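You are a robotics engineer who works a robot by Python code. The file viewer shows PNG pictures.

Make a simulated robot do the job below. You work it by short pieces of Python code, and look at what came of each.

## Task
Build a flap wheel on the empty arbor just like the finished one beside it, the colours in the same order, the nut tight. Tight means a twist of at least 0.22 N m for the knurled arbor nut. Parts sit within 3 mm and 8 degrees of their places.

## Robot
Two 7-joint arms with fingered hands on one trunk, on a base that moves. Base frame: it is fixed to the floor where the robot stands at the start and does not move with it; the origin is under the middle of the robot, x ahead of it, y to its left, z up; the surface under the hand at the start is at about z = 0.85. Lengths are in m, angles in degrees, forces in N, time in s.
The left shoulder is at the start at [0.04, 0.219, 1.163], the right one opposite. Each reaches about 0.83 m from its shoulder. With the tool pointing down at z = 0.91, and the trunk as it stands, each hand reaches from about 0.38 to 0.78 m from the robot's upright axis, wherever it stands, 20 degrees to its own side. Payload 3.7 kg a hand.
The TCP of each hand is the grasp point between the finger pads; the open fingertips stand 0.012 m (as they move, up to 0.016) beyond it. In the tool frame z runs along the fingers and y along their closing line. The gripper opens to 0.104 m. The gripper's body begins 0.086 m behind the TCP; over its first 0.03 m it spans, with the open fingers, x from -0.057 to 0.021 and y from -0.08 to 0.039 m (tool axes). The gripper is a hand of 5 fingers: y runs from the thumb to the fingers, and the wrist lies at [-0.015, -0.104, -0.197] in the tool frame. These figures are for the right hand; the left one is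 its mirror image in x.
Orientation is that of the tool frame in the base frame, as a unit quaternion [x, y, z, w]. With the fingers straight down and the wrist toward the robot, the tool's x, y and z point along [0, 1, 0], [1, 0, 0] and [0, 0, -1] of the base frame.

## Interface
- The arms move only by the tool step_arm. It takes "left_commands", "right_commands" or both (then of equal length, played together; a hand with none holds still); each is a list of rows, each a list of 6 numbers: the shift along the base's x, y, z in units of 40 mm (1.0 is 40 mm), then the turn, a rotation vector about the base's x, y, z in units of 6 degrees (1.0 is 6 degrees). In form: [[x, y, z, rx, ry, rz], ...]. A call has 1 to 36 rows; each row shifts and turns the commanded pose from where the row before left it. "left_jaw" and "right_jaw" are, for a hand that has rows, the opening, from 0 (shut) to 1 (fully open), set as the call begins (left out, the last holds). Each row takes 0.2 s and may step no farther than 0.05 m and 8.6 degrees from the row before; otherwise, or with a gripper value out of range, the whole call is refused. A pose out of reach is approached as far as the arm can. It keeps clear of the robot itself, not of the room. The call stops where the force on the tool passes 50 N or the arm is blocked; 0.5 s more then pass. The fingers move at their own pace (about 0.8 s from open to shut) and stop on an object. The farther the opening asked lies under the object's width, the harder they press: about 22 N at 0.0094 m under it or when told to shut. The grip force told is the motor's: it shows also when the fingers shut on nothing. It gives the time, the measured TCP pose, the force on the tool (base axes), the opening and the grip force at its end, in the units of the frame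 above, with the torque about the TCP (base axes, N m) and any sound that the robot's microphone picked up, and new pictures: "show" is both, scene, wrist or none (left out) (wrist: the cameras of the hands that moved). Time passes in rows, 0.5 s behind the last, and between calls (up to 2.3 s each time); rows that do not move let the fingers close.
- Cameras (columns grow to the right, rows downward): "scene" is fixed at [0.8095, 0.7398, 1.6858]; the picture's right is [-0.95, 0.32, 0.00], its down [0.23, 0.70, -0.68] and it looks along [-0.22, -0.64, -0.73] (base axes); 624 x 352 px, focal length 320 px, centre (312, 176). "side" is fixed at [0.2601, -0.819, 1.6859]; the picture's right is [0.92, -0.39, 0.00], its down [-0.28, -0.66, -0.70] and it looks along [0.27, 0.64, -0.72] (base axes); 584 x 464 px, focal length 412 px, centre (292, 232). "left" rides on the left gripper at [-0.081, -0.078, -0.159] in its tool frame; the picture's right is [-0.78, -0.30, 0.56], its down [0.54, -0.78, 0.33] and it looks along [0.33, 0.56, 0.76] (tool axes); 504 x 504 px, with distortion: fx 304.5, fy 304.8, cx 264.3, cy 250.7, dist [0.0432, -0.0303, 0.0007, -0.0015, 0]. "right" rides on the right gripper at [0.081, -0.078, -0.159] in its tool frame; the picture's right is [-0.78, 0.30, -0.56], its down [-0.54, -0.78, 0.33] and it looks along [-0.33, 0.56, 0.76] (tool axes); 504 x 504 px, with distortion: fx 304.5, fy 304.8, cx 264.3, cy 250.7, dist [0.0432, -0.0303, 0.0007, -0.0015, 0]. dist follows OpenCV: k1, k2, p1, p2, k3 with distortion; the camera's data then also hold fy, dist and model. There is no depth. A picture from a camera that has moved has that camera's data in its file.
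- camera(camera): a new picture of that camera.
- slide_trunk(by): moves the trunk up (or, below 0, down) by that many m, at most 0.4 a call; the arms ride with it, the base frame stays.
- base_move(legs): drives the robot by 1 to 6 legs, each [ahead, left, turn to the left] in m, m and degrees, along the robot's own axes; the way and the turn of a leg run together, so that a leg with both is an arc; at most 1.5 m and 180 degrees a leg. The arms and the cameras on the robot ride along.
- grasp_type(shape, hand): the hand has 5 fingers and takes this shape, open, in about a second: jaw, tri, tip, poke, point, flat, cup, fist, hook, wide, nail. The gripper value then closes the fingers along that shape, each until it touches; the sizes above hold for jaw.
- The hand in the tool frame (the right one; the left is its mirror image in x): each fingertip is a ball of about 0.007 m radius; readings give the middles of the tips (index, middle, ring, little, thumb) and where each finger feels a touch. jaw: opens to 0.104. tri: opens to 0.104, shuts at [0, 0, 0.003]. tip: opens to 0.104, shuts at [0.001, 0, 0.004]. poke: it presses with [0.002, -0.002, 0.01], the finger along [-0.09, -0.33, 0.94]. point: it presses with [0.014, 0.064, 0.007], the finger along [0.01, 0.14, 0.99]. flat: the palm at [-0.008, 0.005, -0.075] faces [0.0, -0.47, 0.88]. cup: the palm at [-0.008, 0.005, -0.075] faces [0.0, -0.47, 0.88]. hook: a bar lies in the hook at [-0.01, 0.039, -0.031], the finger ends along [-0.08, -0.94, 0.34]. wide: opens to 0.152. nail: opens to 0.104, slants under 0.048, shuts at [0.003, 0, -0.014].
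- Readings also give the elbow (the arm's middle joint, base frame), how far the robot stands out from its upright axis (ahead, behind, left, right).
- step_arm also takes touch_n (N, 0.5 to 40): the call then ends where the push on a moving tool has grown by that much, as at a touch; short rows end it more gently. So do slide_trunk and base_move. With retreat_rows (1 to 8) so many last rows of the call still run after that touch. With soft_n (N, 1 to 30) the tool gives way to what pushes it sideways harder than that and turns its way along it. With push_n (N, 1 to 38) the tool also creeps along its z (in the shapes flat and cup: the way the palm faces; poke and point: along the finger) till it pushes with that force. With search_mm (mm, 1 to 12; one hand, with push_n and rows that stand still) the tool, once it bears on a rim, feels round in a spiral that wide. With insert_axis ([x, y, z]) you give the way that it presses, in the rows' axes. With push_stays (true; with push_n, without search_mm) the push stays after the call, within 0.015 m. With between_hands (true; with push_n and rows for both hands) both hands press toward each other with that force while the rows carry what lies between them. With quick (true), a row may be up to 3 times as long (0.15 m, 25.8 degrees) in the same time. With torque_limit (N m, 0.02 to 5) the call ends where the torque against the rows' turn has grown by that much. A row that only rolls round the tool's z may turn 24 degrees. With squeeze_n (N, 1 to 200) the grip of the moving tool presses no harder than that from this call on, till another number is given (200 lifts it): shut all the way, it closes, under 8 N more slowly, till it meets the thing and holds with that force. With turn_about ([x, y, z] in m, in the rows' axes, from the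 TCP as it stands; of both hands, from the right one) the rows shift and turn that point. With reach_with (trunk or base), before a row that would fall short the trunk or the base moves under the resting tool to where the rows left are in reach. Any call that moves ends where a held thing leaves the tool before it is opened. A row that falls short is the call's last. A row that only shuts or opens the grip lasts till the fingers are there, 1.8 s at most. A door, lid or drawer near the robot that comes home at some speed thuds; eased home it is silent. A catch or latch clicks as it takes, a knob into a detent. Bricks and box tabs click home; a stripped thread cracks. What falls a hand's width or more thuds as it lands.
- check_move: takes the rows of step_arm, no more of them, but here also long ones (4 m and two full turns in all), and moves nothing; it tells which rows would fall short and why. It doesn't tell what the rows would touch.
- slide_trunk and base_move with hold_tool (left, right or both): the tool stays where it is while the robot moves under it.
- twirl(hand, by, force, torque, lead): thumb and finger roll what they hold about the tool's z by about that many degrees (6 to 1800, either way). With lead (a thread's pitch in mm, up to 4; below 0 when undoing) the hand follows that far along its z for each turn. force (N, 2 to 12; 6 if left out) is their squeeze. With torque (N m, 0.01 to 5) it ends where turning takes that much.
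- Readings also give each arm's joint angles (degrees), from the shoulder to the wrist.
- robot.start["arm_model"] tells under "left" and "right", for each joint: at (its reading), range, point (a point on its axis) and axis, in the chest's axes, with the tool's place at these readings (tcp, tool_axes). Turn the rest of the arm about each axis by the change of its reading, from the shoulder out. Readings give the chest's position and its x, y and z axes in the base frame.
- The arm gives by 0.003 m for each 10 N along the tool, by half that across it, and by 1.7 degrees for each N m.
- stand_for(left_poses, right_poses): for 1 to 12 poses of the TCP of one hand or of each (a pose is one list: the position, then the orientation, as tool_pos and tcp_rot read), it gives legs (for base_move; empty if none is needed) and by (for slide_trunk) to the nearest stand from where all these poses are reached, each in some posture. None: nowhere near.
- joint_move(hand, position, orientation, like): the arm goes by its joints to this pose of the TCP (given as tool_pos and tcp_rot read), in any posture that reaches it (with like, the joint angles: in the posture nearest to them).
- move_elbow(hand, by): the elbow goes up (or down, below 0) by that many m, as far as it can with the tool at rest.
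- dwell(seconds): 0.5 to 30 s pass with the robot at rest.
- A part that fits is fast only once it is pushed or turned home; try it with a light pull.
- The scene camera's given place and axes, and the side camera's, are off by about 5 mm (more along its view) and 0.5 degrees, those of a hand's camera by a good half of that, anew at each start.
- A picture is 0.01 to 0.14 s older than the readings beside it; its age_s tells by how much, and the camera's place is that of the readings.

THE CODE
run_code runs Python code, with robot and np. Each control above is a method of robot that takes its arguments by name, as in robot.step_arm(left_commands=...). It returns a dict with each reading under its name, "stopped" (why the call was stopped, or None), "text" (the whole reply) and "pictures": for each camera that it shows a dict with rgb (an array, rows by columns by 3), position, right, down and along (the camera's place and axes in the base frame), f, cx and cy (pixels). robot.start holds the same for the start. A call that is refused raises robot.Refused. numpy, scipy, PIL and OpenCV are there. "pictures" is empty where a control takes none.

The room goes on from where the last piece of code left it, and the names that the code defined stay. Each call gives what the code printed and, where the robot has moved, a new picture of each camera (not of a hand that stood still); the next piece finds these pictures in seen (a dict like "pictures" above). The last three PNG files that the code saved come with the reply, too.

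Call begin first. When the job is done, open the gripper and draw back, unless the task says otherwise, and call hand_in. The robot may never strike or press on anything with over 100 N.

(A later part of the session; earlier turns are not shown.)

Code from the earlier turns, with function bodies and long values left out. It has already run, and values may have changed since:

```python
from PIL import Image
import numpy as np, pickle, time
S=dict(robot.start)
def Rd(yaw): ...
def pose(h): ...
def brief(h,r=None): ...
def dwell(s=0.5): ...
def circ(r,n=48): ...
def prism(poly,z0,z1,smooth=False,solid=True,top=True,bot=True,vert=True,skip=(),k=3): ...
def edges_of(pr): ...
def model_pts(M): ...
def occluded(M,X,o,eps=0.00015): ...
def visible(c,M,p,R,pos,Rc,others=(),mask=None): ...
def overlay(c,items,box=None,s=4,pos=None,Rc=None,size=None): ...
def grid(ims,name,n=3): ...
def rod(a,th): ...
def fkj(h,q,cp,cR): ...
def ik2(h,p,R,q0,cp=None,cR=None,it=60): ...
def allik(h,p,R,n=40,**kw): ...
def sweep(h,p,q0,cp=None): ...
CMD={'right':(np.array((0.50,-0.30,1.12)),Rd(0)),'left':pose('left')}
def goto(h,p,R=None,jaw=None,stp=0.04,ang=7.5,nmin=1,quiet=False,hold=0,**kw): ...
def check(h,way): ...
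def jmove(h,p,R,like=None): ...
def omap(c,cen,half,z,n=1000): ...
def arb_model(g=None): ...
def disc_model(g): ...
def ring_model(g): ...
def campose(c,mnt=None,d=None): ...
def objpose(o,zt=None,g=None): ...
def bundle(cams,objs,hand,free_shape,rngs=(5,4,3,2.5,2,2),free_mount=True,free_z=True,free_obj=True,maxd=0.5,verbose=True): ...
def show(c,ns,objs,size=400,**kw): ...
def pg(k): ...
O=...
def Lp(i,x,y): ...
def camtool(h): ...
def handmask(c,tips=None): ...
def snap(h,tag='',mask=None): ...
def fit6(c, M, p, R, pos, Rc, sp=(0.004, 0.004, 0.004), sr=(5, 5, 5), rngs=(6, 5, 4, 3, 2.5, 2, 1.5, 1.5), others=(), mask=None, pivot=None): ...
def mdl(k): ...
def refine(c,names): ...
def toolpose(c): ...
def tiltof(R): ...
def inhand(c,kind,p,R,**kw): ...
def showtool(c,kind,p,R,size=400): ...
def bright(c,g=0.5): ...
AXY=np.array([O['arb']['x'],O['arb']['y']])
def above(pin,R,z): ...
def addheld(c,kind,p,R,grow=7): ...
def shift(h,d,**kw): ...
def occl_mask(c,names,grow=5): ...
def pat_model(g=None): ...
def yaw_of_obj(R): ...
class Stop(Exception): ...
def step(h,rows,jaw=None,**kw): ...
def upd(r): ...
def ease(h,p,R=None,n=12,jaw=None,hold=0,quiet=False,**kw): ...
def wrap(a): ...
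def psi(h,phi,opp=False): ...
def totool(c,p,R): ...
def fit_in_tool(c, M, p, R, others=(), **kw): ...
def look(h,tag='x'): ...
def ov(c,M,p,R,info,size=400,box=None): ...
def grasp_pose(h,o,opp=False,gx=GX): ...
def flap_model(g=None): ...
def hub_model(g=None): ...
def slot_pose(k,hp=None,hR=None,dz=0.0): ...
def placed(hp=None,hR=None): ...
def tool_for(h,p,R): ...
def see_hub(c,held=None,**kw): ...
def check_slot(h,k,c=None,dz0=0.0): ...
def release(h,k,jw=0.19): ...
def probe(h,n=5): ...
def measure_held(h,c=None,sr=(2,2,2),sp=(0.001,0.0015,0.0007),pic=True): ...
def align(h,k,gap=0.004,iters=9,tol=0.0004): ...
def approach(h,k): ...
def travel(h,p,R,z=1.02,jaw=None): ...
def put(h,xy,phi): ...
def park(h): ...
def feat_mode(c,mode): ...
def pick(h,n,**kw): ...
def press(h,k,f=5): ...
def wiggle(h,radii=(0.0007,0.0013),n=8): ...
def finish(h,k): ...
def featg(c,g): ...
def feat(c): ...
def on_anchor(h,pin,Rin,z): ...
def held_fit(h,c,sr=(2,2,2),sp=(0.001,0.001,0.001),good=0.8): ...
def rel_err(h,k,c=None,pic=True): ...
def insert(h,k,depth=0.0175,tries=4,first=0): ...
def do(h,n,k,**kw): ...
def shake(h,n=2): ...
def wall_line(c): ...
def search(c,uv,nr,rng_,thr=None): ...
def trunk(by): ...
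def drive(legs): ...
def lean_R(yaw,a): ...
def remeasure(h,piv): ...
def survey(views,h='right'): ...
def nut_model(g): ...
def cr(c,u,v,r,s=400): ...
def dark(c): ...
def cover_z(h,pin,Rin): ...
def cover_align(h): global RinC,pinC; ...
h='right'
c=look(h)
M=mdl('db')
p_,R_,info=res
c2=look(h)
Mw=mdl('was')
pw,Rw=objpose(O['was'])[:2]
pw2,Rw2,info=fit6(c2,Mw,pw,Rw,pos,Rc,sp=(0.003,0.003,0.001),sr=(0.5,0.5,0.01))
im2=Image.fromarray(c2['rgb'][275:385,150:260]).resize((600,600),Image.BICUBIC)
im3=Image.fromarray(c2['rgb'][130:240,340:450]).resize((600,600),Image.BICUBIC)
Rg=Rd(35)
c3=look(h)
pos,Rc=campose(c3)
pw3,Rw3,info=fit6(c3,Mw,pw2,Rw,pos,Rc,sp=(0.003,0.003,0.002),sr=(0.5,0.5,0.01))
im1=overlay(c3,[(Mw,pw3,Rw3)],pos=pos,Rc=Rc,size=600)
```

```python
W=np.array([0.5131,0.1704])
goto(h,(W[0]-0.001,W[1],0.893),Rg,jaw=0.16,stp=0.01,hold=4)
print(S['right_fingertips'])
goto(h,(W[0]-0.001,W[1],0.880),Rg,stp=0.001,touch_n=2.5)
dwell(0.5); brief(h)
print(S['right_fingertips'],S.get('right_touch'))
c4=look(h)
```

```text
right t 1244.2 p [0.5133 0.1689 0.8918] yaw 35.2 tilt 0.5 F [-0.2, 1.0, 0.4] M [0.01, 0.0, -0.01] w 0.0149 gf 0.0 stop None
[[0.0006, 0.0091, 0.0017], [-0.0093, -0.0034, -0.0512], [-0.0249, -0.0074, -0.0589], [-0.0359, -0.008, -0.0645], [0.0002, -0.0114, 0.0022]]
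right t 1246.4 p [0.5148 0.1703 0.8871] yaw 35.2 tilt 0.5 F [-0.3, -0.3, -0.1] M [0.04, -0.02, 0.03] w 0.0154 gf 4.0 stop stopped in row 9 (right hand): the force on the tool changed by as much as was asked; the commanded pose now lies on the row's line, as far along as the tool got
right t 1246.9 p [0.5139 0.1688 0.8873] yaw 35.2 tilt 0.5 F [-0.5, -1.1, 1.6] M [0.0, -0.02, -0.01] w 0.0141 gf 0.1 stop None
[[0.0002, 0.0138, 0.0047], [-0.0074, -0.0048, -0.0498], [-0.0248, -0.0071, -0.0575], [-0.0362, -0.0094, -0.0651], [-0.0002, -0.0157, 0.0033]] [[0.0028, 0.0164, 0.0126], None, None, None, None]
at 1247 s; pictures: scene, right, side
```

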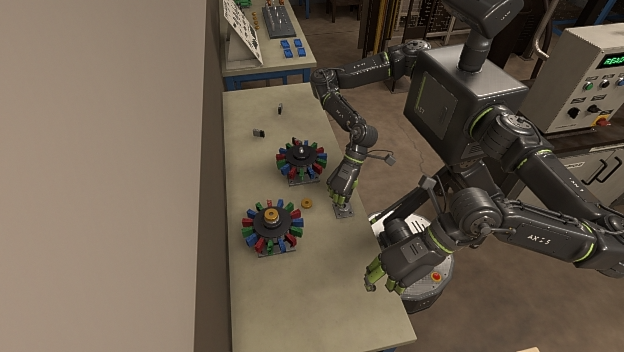

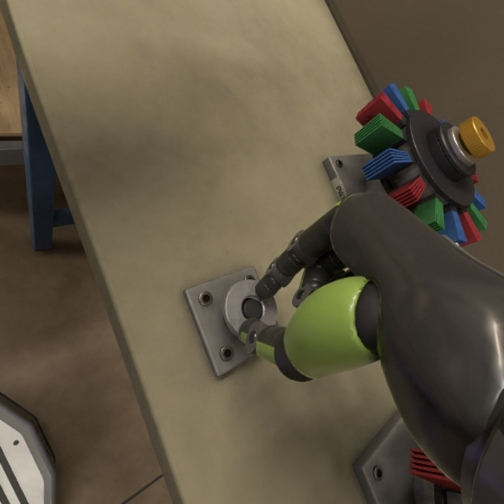

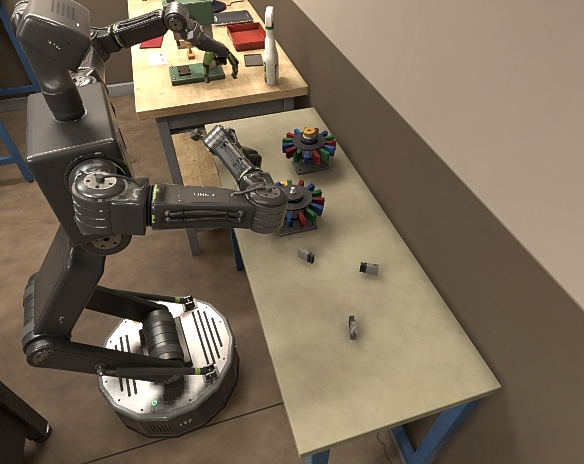

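```python
shift(h,(0,0,0.006),stp=0.003)
step(h,[[0]*6]*4,0.52)
p0=CMD[h][0].copy()
goto(h,(W[0]-0.001,W[1]+0.0003,0.877),Rg,stp=0.002,touch_n=3,hold=2)
c5=look(h)
def was_fit(c,p0,sp=(0.003,0.003,0.0007),sr=(0.5,0.5,0.01),kind='was'):
    pos,Rc=campose(c)
    M=mdl(kind)
    p,R,info=fit6(c,M,np.array(p0),np.eye(3),pos,Rc,sp=sp,sr=sr)
    tp,tR=c['tp'],c['tR']
    print(kind,p,info['n'],info['med'],info['inl'],'in tool mm',(tR.T@(p-tp))*1000)
    return p,R,overlay(c,[(M,p,R)],pos=pos,Rc=Rc,size=600)
p5,R5,im=was_fit(c5,(W[0],W[1],0.8707))
grid([im],'a.png',1)
print(S['right_fingertips'],S.get('right_touch'))
```

```text
right t 1247.9 p [0.5133 0.1691 0.8926] yaw 35.2 tilt 0.5 F [-1.0, 0.4, -0.5] M [-0.03, -0.02, -0.01] w 0.0184 gf 0.2 stop None
right t 1251.8 p [0.5122 0.1689 0.8773] yaw 34.7 tilt 0.2 F [0.3, 0.2, -0.5] M [0.0, 0.0, -0.01] w 0.0526 gf 0.0 stop None
was [0.5128 0.1712 0.8708] 66 0.34 0.76 in tool mm [1.5699 1.8636 6.5308]
[[0.0, 0.0341, 0.0033], [-0.0095, -0.0038, -0.0471], [-0.0248, -0.0073, -0.0552], [-0.0373, -0.0078, -0.0616], [0.0006, -0.0354, 0.0028]] None
at 1252 s; pictures: scene, right, side, a.png
```

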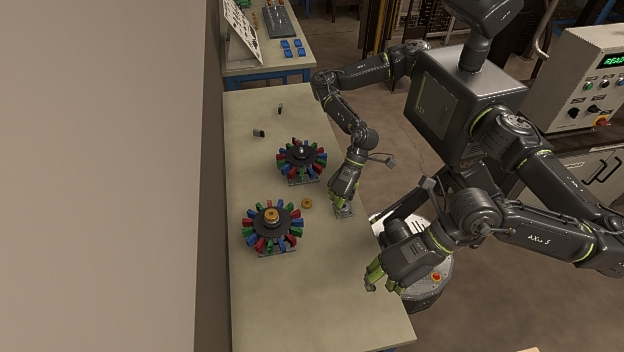

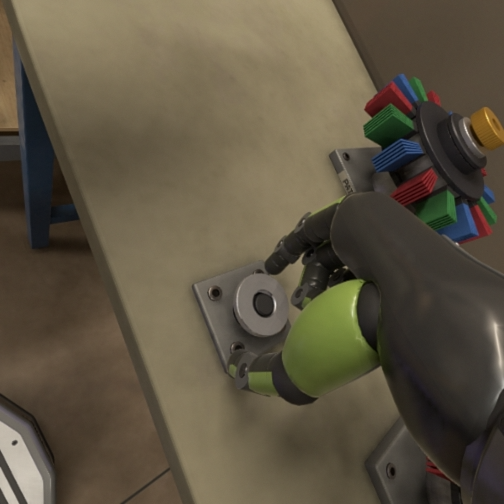

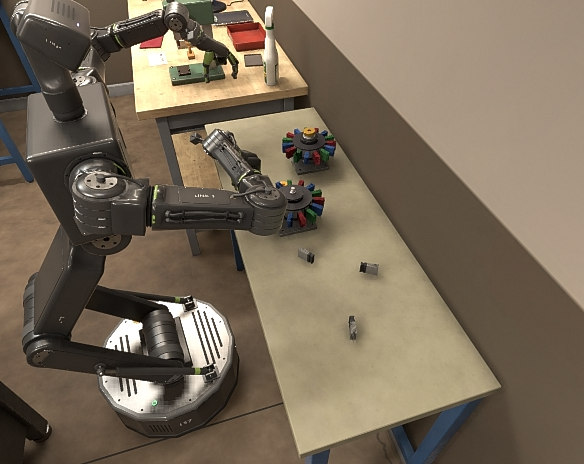

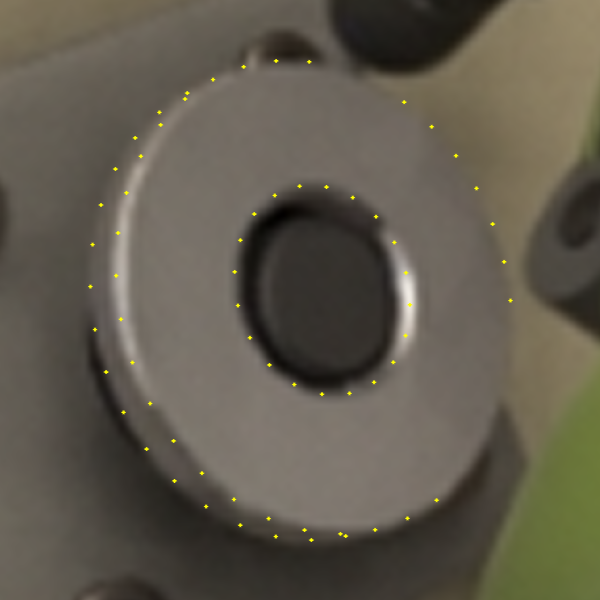

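```python
d=Rg@np.array([0.0013,0.0022,0.0011])
shift(h,d,stp=0.001,hold=2)
c5=look(h); p5,R5,im=was_fit(c5,p5)
step(h,[[0]*6]*8,0.0,squeeze_n=6)
brief(h); print(S['right_fingertips'],S.get('right_touch'))
c6=look(h); p6,R6,im2=was_fit(c6,p5,sr=(5,5,0.01))
grid([im,im2],'a.png',2)
```

```text
right t 1252.9 p [0.5127 0.1714 0.8746] yaw 34.7 tilt 0.2 F [0.0, -0.3, 0.7] M [0.03, 0.02, -0.01] w 0.0526 gf 0.2 stop None
was [0.5147 0.1702 0.8712] 67 0.4 0.85 in tool mm [-2.0768  0.9653  3.4063]
right t 1255.3 p [0.5128 0.1712 0.8747] yaw 34.7 tilt 0.2 F [-0.4, 0.6, 0.9] M [0.0, -0.02, 0.05] w 0.0339 gf 6.1 stop None
[[-0.0004, 0.0233, 0.0044], [-0.009, -0.0028, -0.0584], [-0.0253, -0.0074, -0.0636], [-0.0363, -0.0065, -0.0706], [-0.0001, -0.0252, 0.0032]] [[0.0001, 0.0196, 0.0041], None, None, None, [-0.0001, -0.0186, 0.0034]]
was [0.5143 0.1693 0.8711] 46 0.33 0.72 in tool mm [-2.4459  0.1718  3.635 ]
at 1255 s; pictures: scene, right, side, a.png
```

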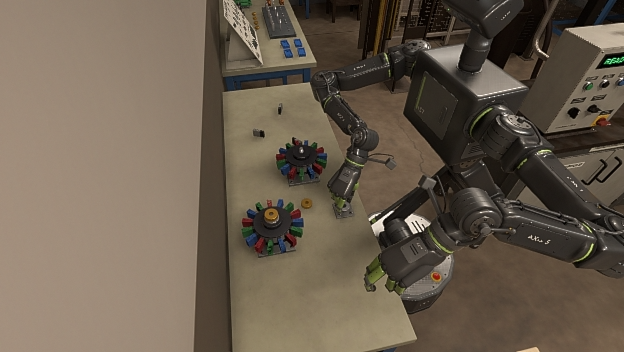

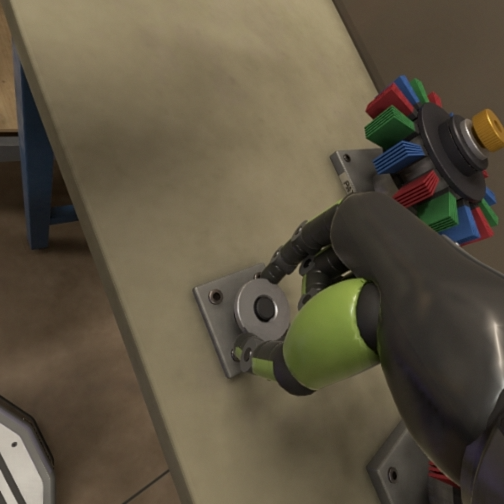

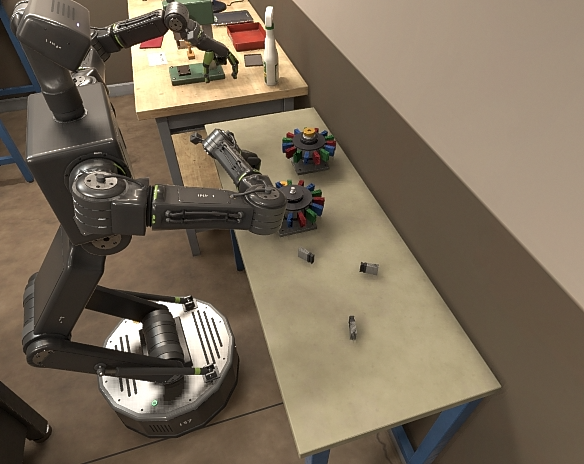

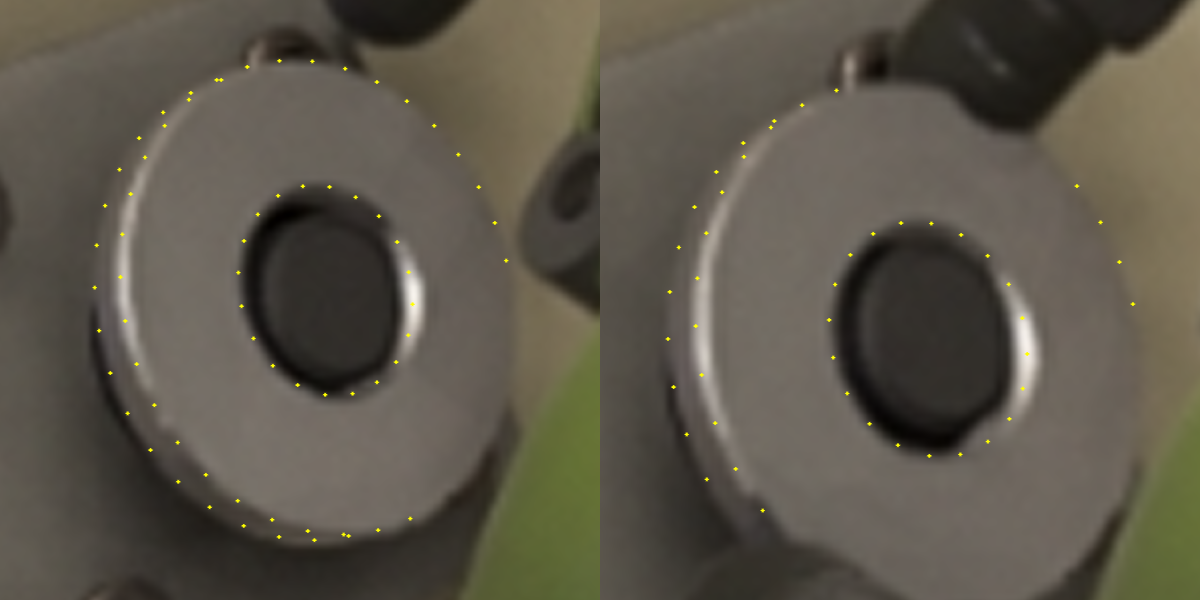

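```python
shift(h,(0,0,0.004),stp=0.001)
shift(h,(0,0,0.016),stp=0.003)
print(S['right_fingertips'],S.get('right_touch'))
c7=look(h)
Rin0=Rg.T
out=inhand(c7,'was',np.array([-0.001,0.0005,0.0055]),Rin0,sp=(0.003,0.002,0.002),sr=(6,6,6))
print(out[0],out[2] if len(out)>2 else '')
grid([showtool(c7,'was',out[0],out[1],size=600)],'a.png',1)
print(np.degrees(np.arccos(-out[1][2,2])), out[1][:,2])
```

```text
right t 1256.5 p [0.5123 0.1717 0.8797] yaw 34.7 tilt 0.2 F [0.2, -0.3, -0.3] M [0.0, 0.0, 0.01] w 0.0339 gf 6.5 stop None
right t 1258.0 p [0.5133 0.1737 0.8974] yaw 34.6 tilt 0.2 F [0.9, -0.3, 0.4] M [0.0, 0.02, 0.01] w 0.0333 gf 5.9 stop None
[[-0.0001, 0.0236, 0.0046], [-0.0091, -0.0037, -0.0598], [-0.0257, -0.0037, -0.0656], [-0.0369, -0.0056, -0.0704], [-0.0011, -0.0256, 0.0036]] [[-0.0004, 0.0199, 0.0038], None, None, None, [0.0005, -0.0193, 0.0024]]
[-0.0032  0.0008  0.0068] {'n': 49, 'med': 0.29, 'inl': 0.86, 'sd': array([0.0006, 0.0006, 0.0012, 0.0214, 0.0204, 0.1047])}
0.9294006777809813 [-0.0148 -0.0066 -0.9999]
at 1258 s; pictures: scene, right, side, a.png
```

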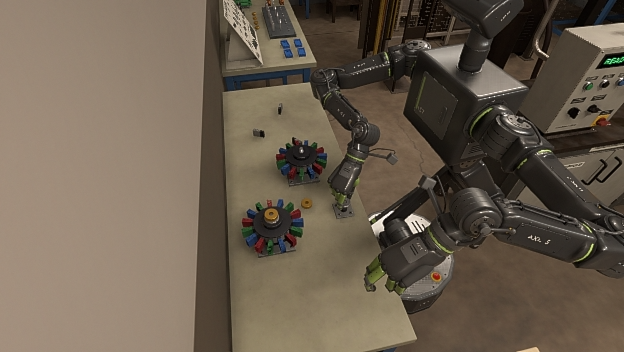

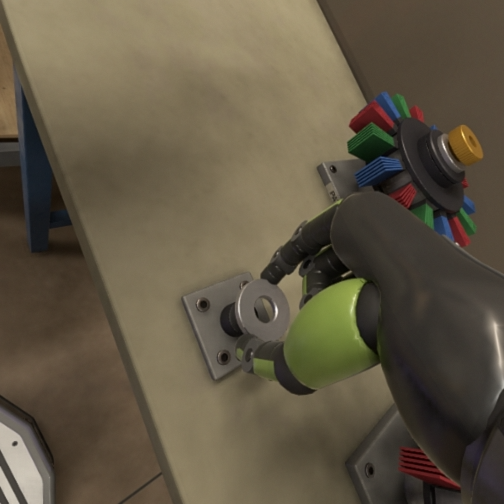

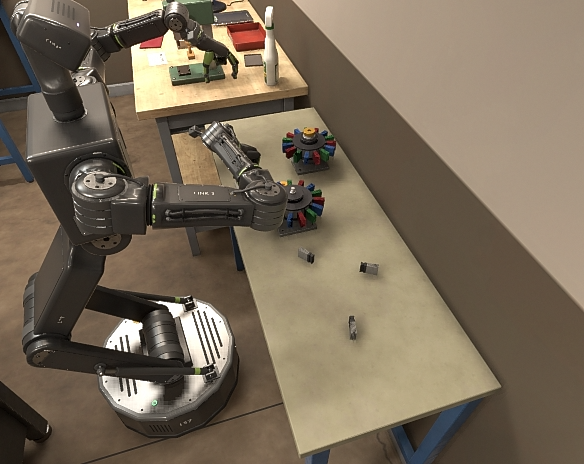

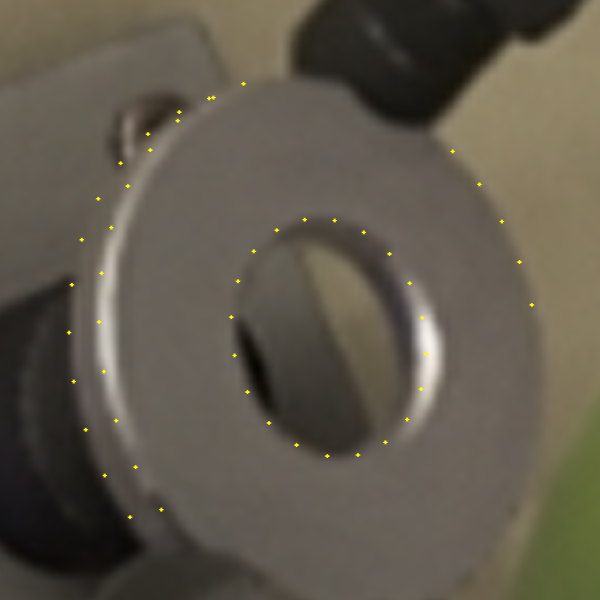

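```python
pinW=np.array([-0.0027,0.0003,0.0059]); RinW=out[1]
ease(h,(CMD[h][0][0],CMD[h][0][1],1.005),Rg,n=10)
tgt=above(pinW,Rg,0.980)
print(tgt)
ease(h,(tgt[0],tgt[1],1.005),Rg,n=14)
ease(h,tgt,Rg,n=6,hold=2)
def wash_align(kind='was',pin=None,Rin=None,show_=True):
    c=look(h)
    o=inhand(c,kind,pin,Rin,sp=(0.002,0.0015,0.0007),sr=(4,4,4))
    tp,tR=c['tp'],c['tR']
    pos,Rc=campose(c)
    Mh=mdl(kind)
    pw_=tp+tR@o[0]; Rw_=tR@o[1]
    pc,Rcv,info=fit6(dark(c),mdl('db'),np.array([AXY[0],AXY[1],0.936]),np.eye(3),pos,Rc,sp=(0.003,0.003,0.001),sr=(0.7,0.7,0.01),others=[(Mh,pw_,Rw_)])
    print('in hand',o[0]*1000,'tilt',np.degrees(np.arccos(Rw_[2,2])),o[2]['n'],o[2]['inl'],'| cover',pc,info['n'],info['inl'],'| cover-held',(pc-pw_)*1000)
    im=overlay(c,[(Mh,pw_,Rw_),(mdl('db'),pc,Rcv)],pos=pos,Rc=Rc,size=700,box=(190,230,330,390))
    return c,o,pc-pw_,im
c8,o8,d8,im=wash_align('was',pinW,RinW)
grid([im],'a.png',1)
```

```text
right t 1260.5 p [0.5115 0.1737 1.0048] yaw 34.7 tilt 0.3 F [0.1, 0.2, 1.0] M [0.0, -0.01, -0.01] w 0.0346 gf 6.6 stop None
[ 0.5906 -0.027   0.9859]
right t 1263.6 p [ 0.5896 -0.028   1.0043] yaw 34.7 tilt 0.3 F [0.3, 0.4, -0.8] M [0.01, 0.01, 0.01] w 0.0353 gf 5.8 stop None
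right t 1265.2 p [ 0.5888 -0.0271  0.9864] yaw 34.7 tilt 0.3 F [0.2, 0.5, -0.2] M [0.01, 0.0, 0.0] w 0.0346 gf 5.8 stop None
in hand [-2.6106  0.1824  6.2009] tilt 1.1507657186481712 46 0.76 | cover [ 0.5932 -0.0295  0.9353] 103 0.77 | cover-held [  2.8103  -0.2994 -44.9504]
at 1265 s; pictures: scene, right, side, a.png
```

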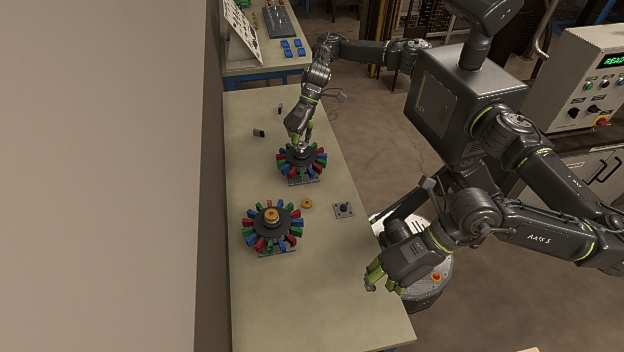

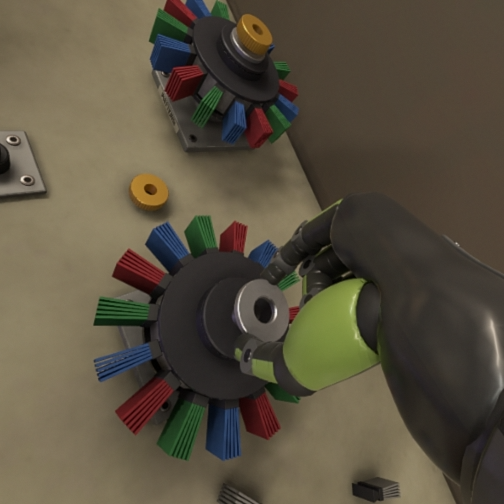

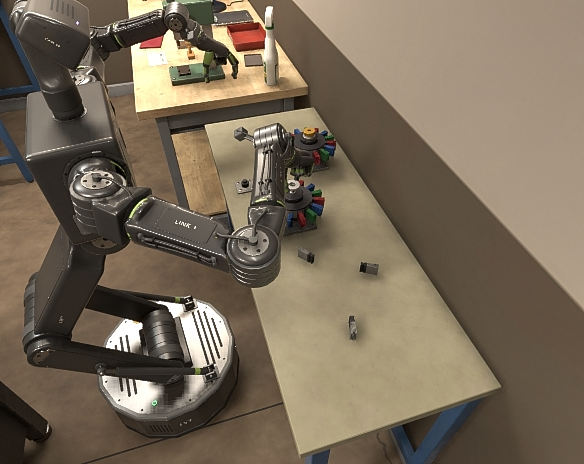

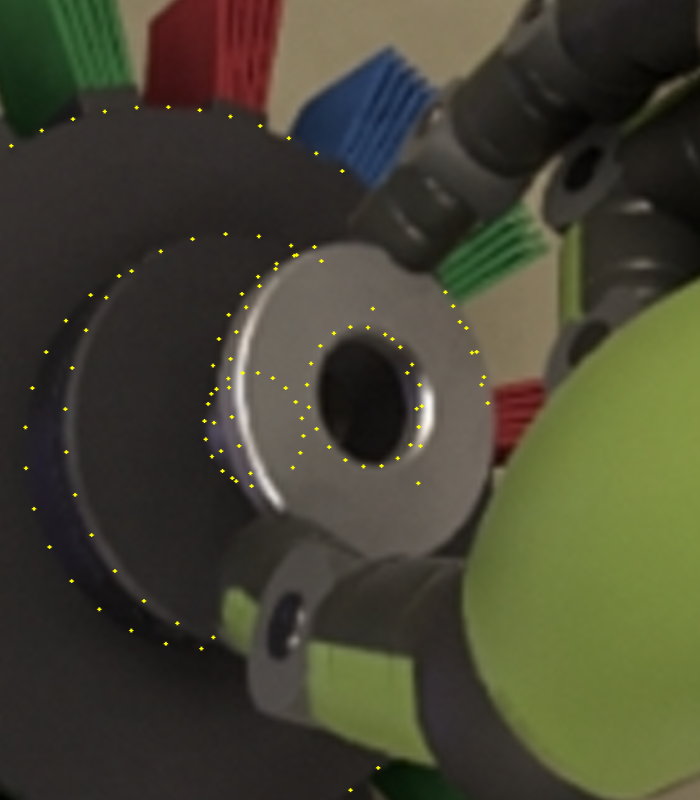

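```python
shift(h,(0.0025,-0.0003,-0.007),stp=0.002,hold=1)
c8,o8,d8,im=wash_align('was',o8[0],o8[1])
shift(h,(0.7*d8[0],0.7*d8[1],0),stp=0.002)
shift(h,(0,0,-0.009),stp=0.0015,touch_n=2.5)
c8,o8,d8,im2=wash_align('was',o8[0],o8[1])
grid([im,im2],'a.png',2)
```

```text
right t 1266.3 p [ 0.5914 -0.0292  0.9787] yaw 34.7 tilt 0.3 F [-0.3, -0.1, -0.4] M [0.02, 0.02, 0.01] w 0.0346 gf 5.9 stop None
in hand [-2.6496  0.3076  6.4326] tilt 1.60510407407325 46 0.74 | cover [ 0.5926 -0.0298  0.9356] 102 0.75 | cover-held [ -0.5835   1.4049 -36.7246]
right t 1266.9 p [ 0.5916 -0.0274  0.9795] yaw 34.7 tilt 0.3 F [0.2, -0.3, -0.1] M [0.0, -0.02, -0.01] w 0.0346 gf 6.0 stop None
right t 1268.7 p [ 0.5917 -0.0286  0.969 ] yaw 34.7 tilt 0.3 F [0.5, -0.1, -0.8] M [0.03, -0.03, 0.01] w 0.0346 gf 5.7 stop None
in hand [-2.7625  0.4058  6.6203] tilt 1.717474249577108 47 0.81 | cover [ 0.593  -0.0299  0.9358] 92 0.77 | cover-held [ -0.6525   0.808  -26.5961]
at 1269 s; pictures: scene, right, side, a.png
```

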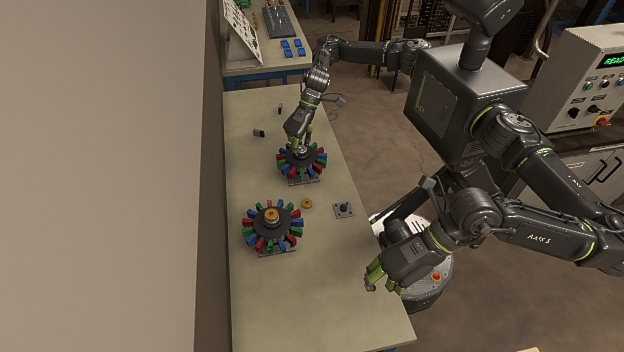

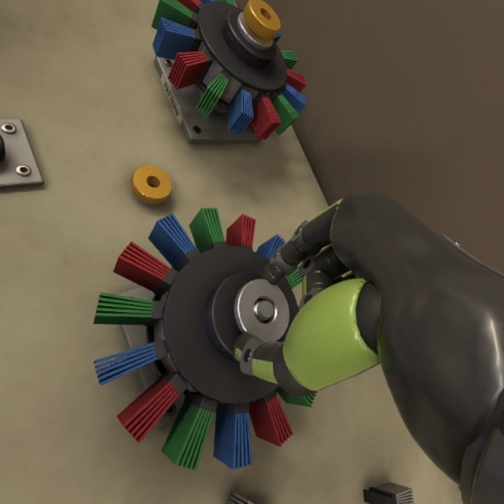

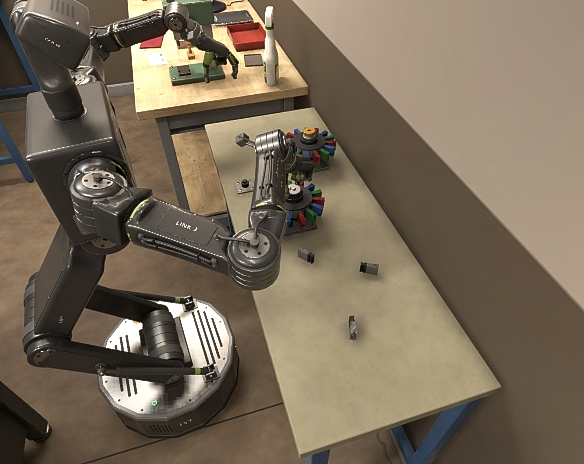

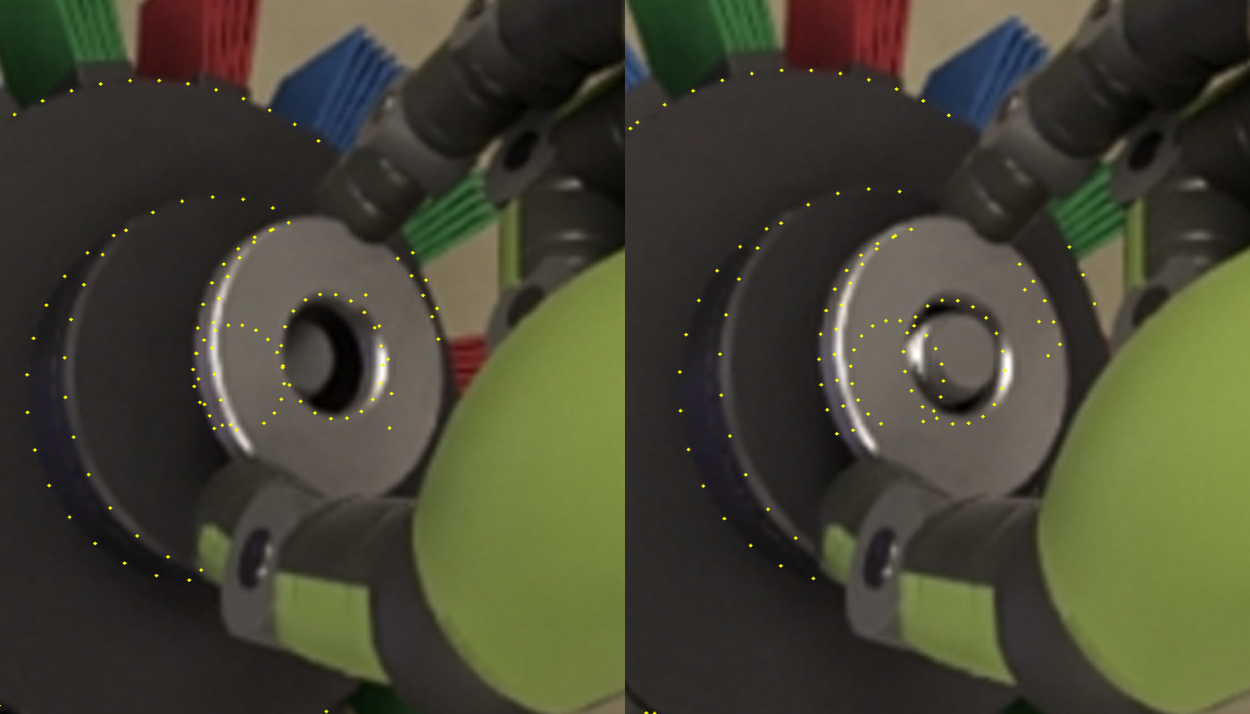

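```python
shift(h,(0,0.0003,-0.010),stp=0.001,touch_n=2.5)
print(S['right_fingertips'],S.get('right_touch'))
c8,o8,d8,im2=wash_align('was',o8[0],o8[1])
grid([im2],'a.png',1)
```

```text
right t 1270.3 p [ 0.5932 -0.0273  0.9668] yaw 34.7 tilt 0.2 F [-1.0, 0.3, 0.2] M [0.02, 0.01, -0.03] w 0.0352 gf 5.6 stop stopped in row 6 (right hand): the force on the tool changed by as much as was asked; the commanded pose now lies on the row's line, as far along as the tool got
[[-0.0001, 0.0236, 0.0046], [-0.0091, -0.0037, -0.0598], [-0.0257, -0.0037, -0.0656], [-0.0369, -0.0056, -0.0704], [0.0, -0.024, 0.003]] [[0.0002, 0.0199, 0.0048], None, None, None, [-0.0004, -0.0196, 0.0027]]
in hand [-3.0523  0.2537  6.5151] tilt 0.5456935363308987 47 0.72 | cover [ 0.5931 -0.0306  0.9358] 92 0.79 | cover-held [ -2.0567  -0.8742 -24.4431]
at 1270 s; pictures: scene, side, a.png
```

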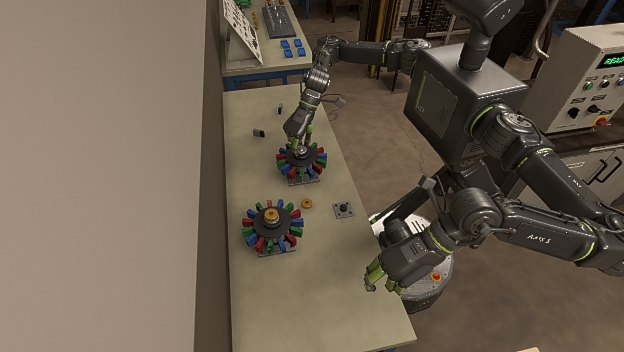

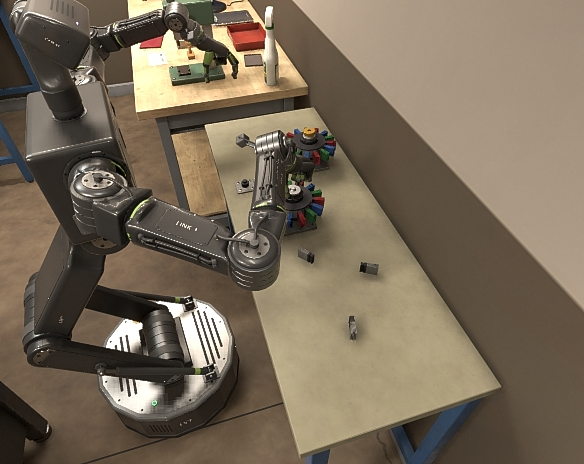

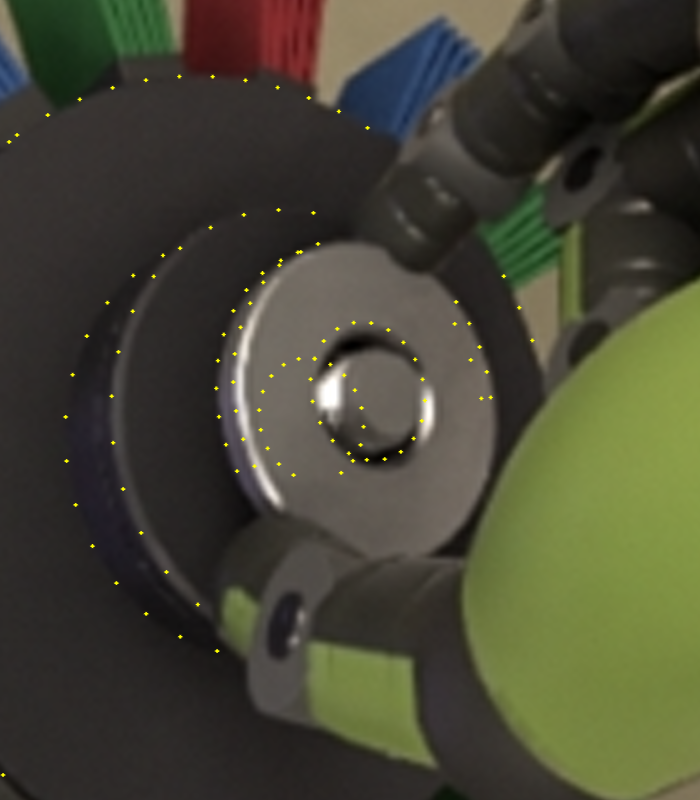

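```python
shift(h,(-0.0014,-0.0006,0.0005),stp=0.001,hold=1)
shift(h,(0,0,-0.008),stp=0.001,touch_n=3)
print(S['right_fingertips'],S.get('right_touch'))
c8,o8,d8,im2=wash_align('was',o8[0],o8[1])
grid([im2],'a.png',1)
```

```text
right t 1271.0 p [ 0.5901 -0.0283  0.9677] yaw 34.7 tilt 0.3 F [0.2, -0.6, -0.6] M [0.0, 0.02, 0.01] w 0.0352 gf 6.0 stop None
right t 1272.3 p [ 0.5898 -0.0279  0.9675] yaw 34.6 tilt 0.2 F [-0.4, 0.4, 0.7] M [-0.02, -0.06, -0.03] w 0.0353 gf 5.9 stop stopped in row 4 (right hand): the force on the tool changed by as much as was asked; the commanded pose now lies on the row's line, as far along as the tool got
[[-0.0001, 0.0236, 0.0046], [-0.0091, -0.0037, -0.0598], [-0.0257, -0.0037, -0.0656], [-0.0369, -0.0056, -0.0704], [0.0, -0.024, 0.003]] [[0.0004, 0.0201, 0.0051], None, None, None, [-0.0001, -0.0204, 0.0028]]
in hand [-2.9999  0.2611  6.5851] tilt 0.6738370155070507 47 0.83 | cover [ 0.5934 -0.0299  0.9351] 93 0.72 | cover-held [  1.7258   0.387  -25.8044]
at 1272 s; pictures: scene, side, a.png
```

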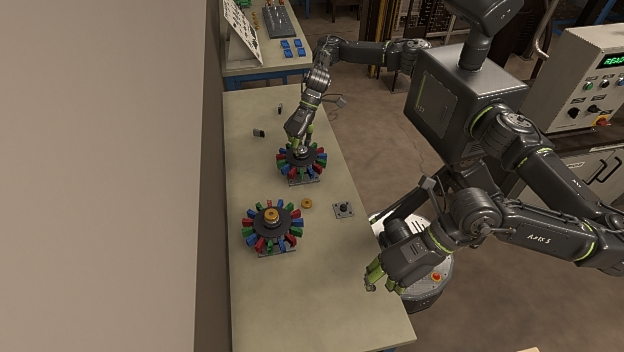

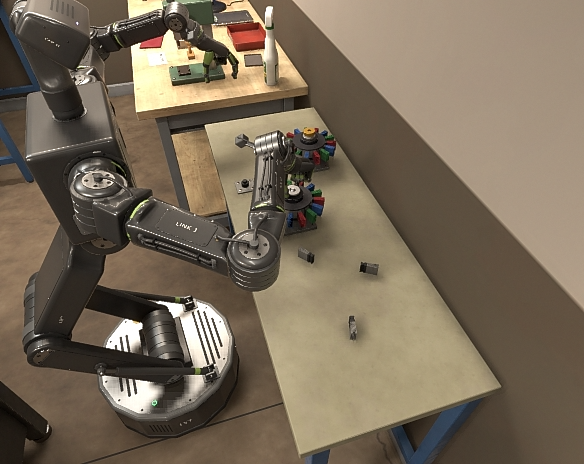

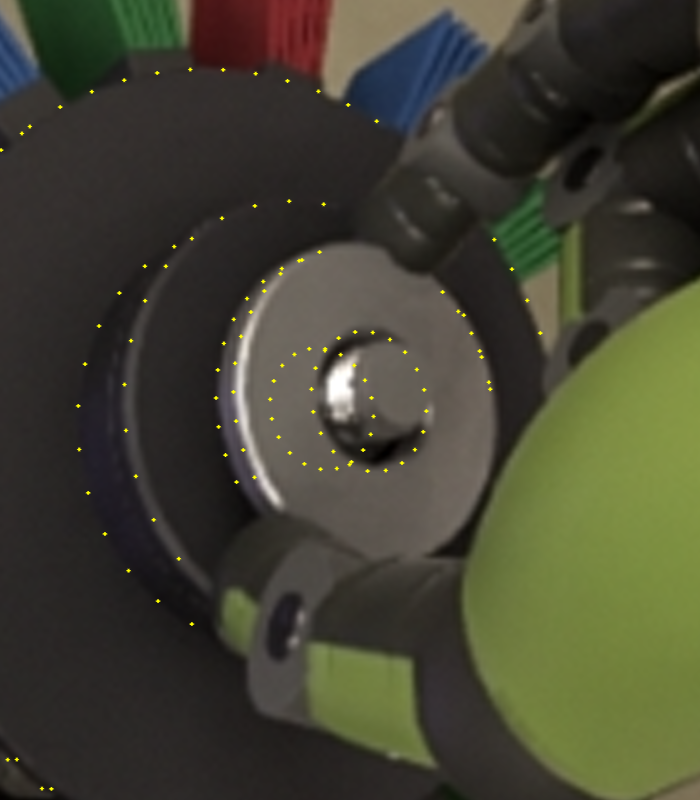

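```python
shift(h,(0.0012,0.0003,0.0008),stp=0.001,hold=1)
c8,o8,d8,im1=wash_align('was',o8[0],o8[1])
shift(h,(0,0,-0.007),stp=0.001,touch_n=3.5)
print(S['right_fingertips'],S.get('right_touch'))
c8,o8,d8,im2=wash_align('was',o8[0],o8[1])
grid([im1,im2],'a.png',2)
```

```text
right t 1273.1 p [ 0.5907 -0.0279  0.9674] yaw 34.7 tilt 0.2 F [-0.2, -0.1, 0.3] M [0.01, -0.02, 0.02] w 0.034 gf 6.4 stop None
in hand [-3.4263  0.265   6.7307] tilt 2.2044356552363515 49 0.84 | cover [ 0.5927 -0.0304  0.9362] 92 0.82 | cover-held [ -0.1173   0.168  -24.4489]
right t 1274.5 p [ 0.5915 -0.0261  0.9665] yaw 34.6 tilt 0.2 F [0.0, 0.1, 1.3] M [0.0, -0.03, -0.02] w 0.0336 gf 6.2 stop stopped in row 5 (right hand): the force on the tool changed by as much as was asked; the commanded pose now lies on the row's line, as far along as the tool got
[[0.0005, 0.0231, 0.0043], [-0.0091, -0.0037, -0.0598], [-0.0257, -0.0037, -0.0656], [-0.0369, -0.0056, -0.0704], [-0.0018, -0.0255, 0.0029]] [[-0.0006, 0.0206, 0.0046], None, None, None, [-0.0007, -0.0197, 0.0036]]
in hand [-3.2201  0.0755  6.7831] tilt 2.28846199758537 49 0.84 | cover [ 0.5927 -0.0284  0.9348] 93 0.75 | cover-held [ -0.7251   0.2948 -24.8798]
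at 1275 s; pictures: scene, side, a.png
```

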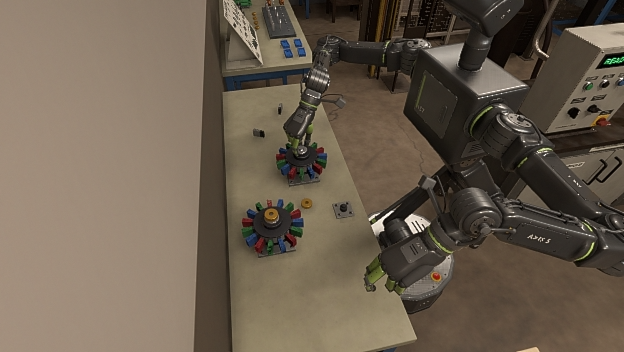

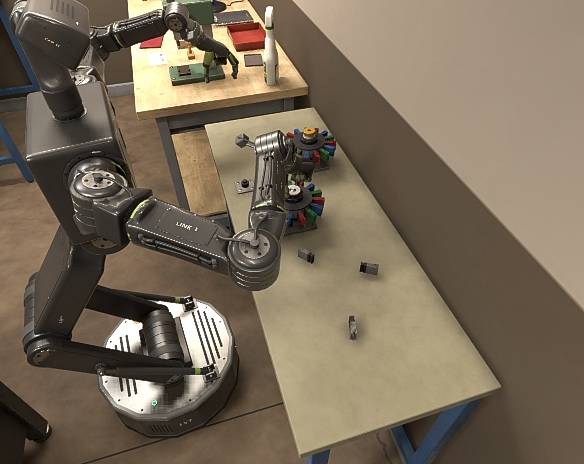

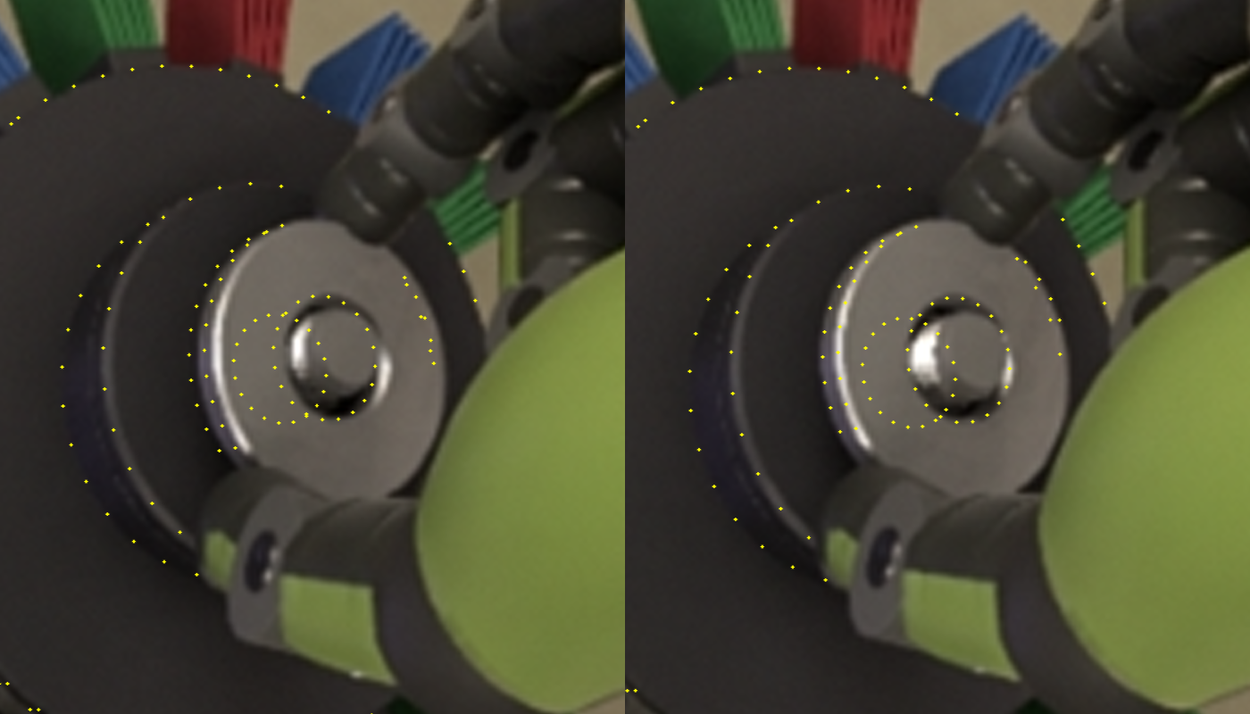

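```python
shift(h,(-0.0004,0,0.0003),stp=0.001)
step(h,[[0]*6]*4,0.52)
brief(h); print(S['right_fingertips'],S.get('right_touch'), S['text'][-300:])
shift(h,(0,0,0.02),stp=0.005,hold=1)
c9=look(h)
pos,Rc=campose(c9)
pc,Rcv,info=fit6(dark(c9),mdl('db'),np.array([AXY[0],AXY[1],0.936]),np.eye(3),pos,Rc,sp=(0.003,0.003,0.001),sr=(0.7,0.7,0.01),others=[(Mw,np.array([AXY[0],AXY[1],0.954]),np.eye(3))])
pw9,Rw9,i2=fit6(c9,Mw,pc+np.array([0,0,0.018]),np.eye(3),pos,Rc,sp=(0.002,0.002,0.003),sr=(3,3,0.01))
print(pc,pw9,(pw9-pc)*1000,np.degrees(np.arccos(Rw9[2,2])),i2)
grid([overlay(c9,[(Mw,pw9,Rw9),(mdl('db'),pc,Rcv)],pos=pos,Rc=Rc,size=700,box=(180,240,310,380))],'a.png',1)
```

```text
right t 1274.9 p [ 0.591  -0.0265  0.9666] yaw 34.7 tilt 0.3 F [-0.2, 0.0, -0.2] M [-0.05, 0.0, 0.02] w 0.0336 gf 6.0 stop None
right t 1276.6 p [ 0.591  -0.0269  0.9669] yaw 34.7 tilt 0.3 F [0.0, -0.3, 0.2] M [0.01, -0.01, -0.02] w 0.0539 gf 0.0 stop None
[[0.0009, 0.0342, 0.0031], [-0.0095, -0.0036, -0.0483], [-0.025, -0.0076, -0.0557], [-0.0358, -0.0088, -0.0613], [0.0001, -0.0348, 0.0029]] None 2.3, -133.9]
right_elbow: [0.0595, -0.508, 1.2849]
trunk travel left (down, up): [-0.4, 0.071]
robot x, y, heading: [0.0005, -0.0007, -0.0]
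stands out: [0.563, 0.344, 0.409, 0.588]
chest position: [0.0017, -0.0007, 1.1618]
chest axes: [[1.0, 0.0, -0.0013], [0.0, 1.0, 0.0011], [0.0013, -0.0011, 1.0]]
right t 1277.9 p [ 0.5918 -0.0272  0.9872] yaw 34.7 tilt 0.3 F [0.1, 1.2, -0.2] M [0.01, 0.0, -0.03] w 0.0539 gf 0.1 stop None
[ 0.5929 -0.0297  0.935 ] [ 0.5915 -0.0293  0.9566] [-1.4525  0.4532 21.5965] 1.4917315939857976 {'n': 69, 'med': 0.16, 'inl': 0.84, 'sd': array([0.0006, 0.0002, 0.001 , 0.0173, 0.016 , 0.0002])}
at 1278 s; pictures: scene, right, side, a.png
```

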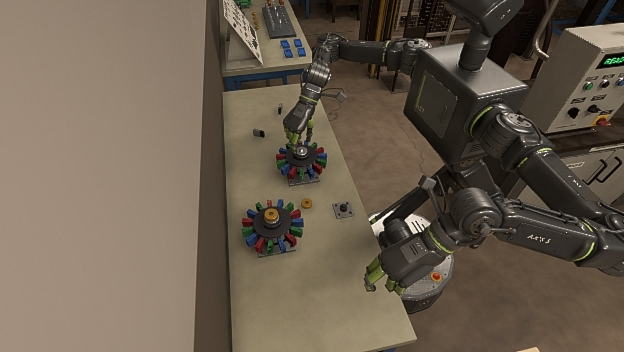

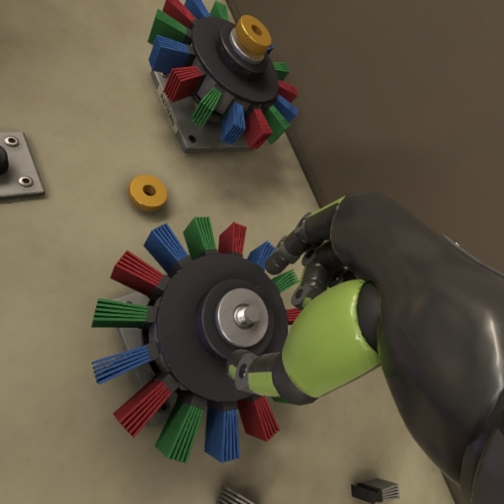

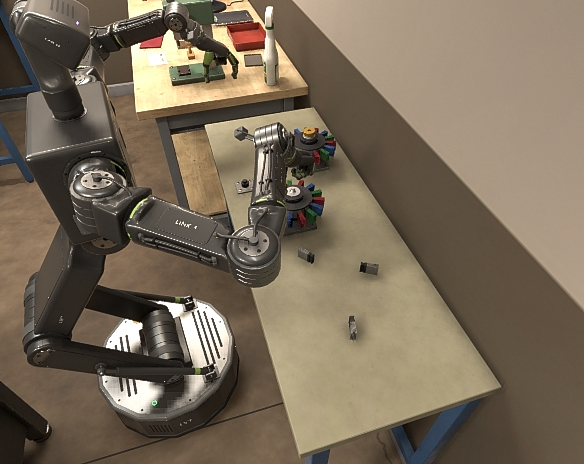

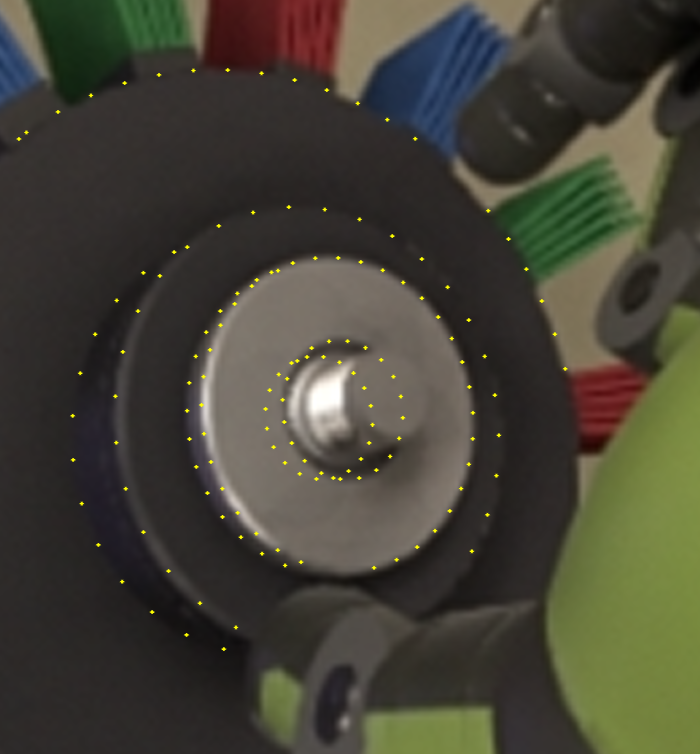

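```python
goto(h,(AXY[0]+0.0003,AXY[1]+0.0002,0.984),Rg,jaw=0.22,stp=0.003,hold=6)
print(S['right_fingertips'])
shift(h,(0,0,-0.018),stp=0.001,touch_n=3)
zs=[]
for i in range(3):
    dwell(0.5); zs.append(pose(h)[0][2]); print(S['right_fingertips'],S.get('right_touch'),S['right_force'])
print(zs, CMD[h][0])
```

```text
right t 1279.8 p [ 0.5937 -0.031   0.9839] yaw 35.2 tilt 0.2 F [-0.1, 0.4, 0.3] M [0.0, 0.0, 0.02] w 0.0219 gf 0.1 stop None
[[0.0002, 0.0166, 0.0041], [-0.0082, -0.0039, -0.0473], [-0.0251, -0.0071, -0.0557], [-0.036, -0.0077, -0.062], [-0.0002, -0.0189, 0.0033]]
right t 1284.1 p [ 0.5918 -0.031   0.9716] yaw 35.2 tilt 0.2 F [0.5, 0.9, 0.4] M [0.0, -0.02, 0.0] w 0.0226 gf 0.1 stop stopped in row 19 (right hand): the force on the tool changed by as much as was asked; the commanded pose now lies on the row's line, as far along as the tool got
[[-0.0008, 0.0185, 0.0045], [-0.0082, -0.0039, -0.0473], [-0.0251, -0.0071, -0.0557], [-0.036, -0.0077, -0.062], [-0.0006, -0.0199, 0.0024]] [[-0.0022, 0.0187, 0.0114], None, None, None, None] [0.4, 0.9, 0.4]
[[-0.0008, 0.0185, 0.0045], [-0.0082, -0.0039, -0.0473], [-0.0251, -0.0071, -0.0557], [-0.036, -0.0077, -0.062], [-0.0001, -0.0196, 0.0027]] [[-0.0024, 0.0193, 0.0106], None, None, None, None] [0.7, 0.1, 1.1]
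[[-0.0008, 0.0185, 0.0045], [-0.0082, -0.0039, -0.0473], [-0.0251, -0.0071, -0.0557], [-0.036, -0.0077, -0.062], [-0.0001, -0.0196, 0.0027]] [[-0.0022, 0.0192, 0.0114], None, None, None, None] [0.0, 0.1, 1.0]
[np.float64(0.9717), np.float64(0.9716), np.float64(0.9716)] [ 0.5918 -0.031   0.9716]
at 1286 s; pictures: scene, right, side
```

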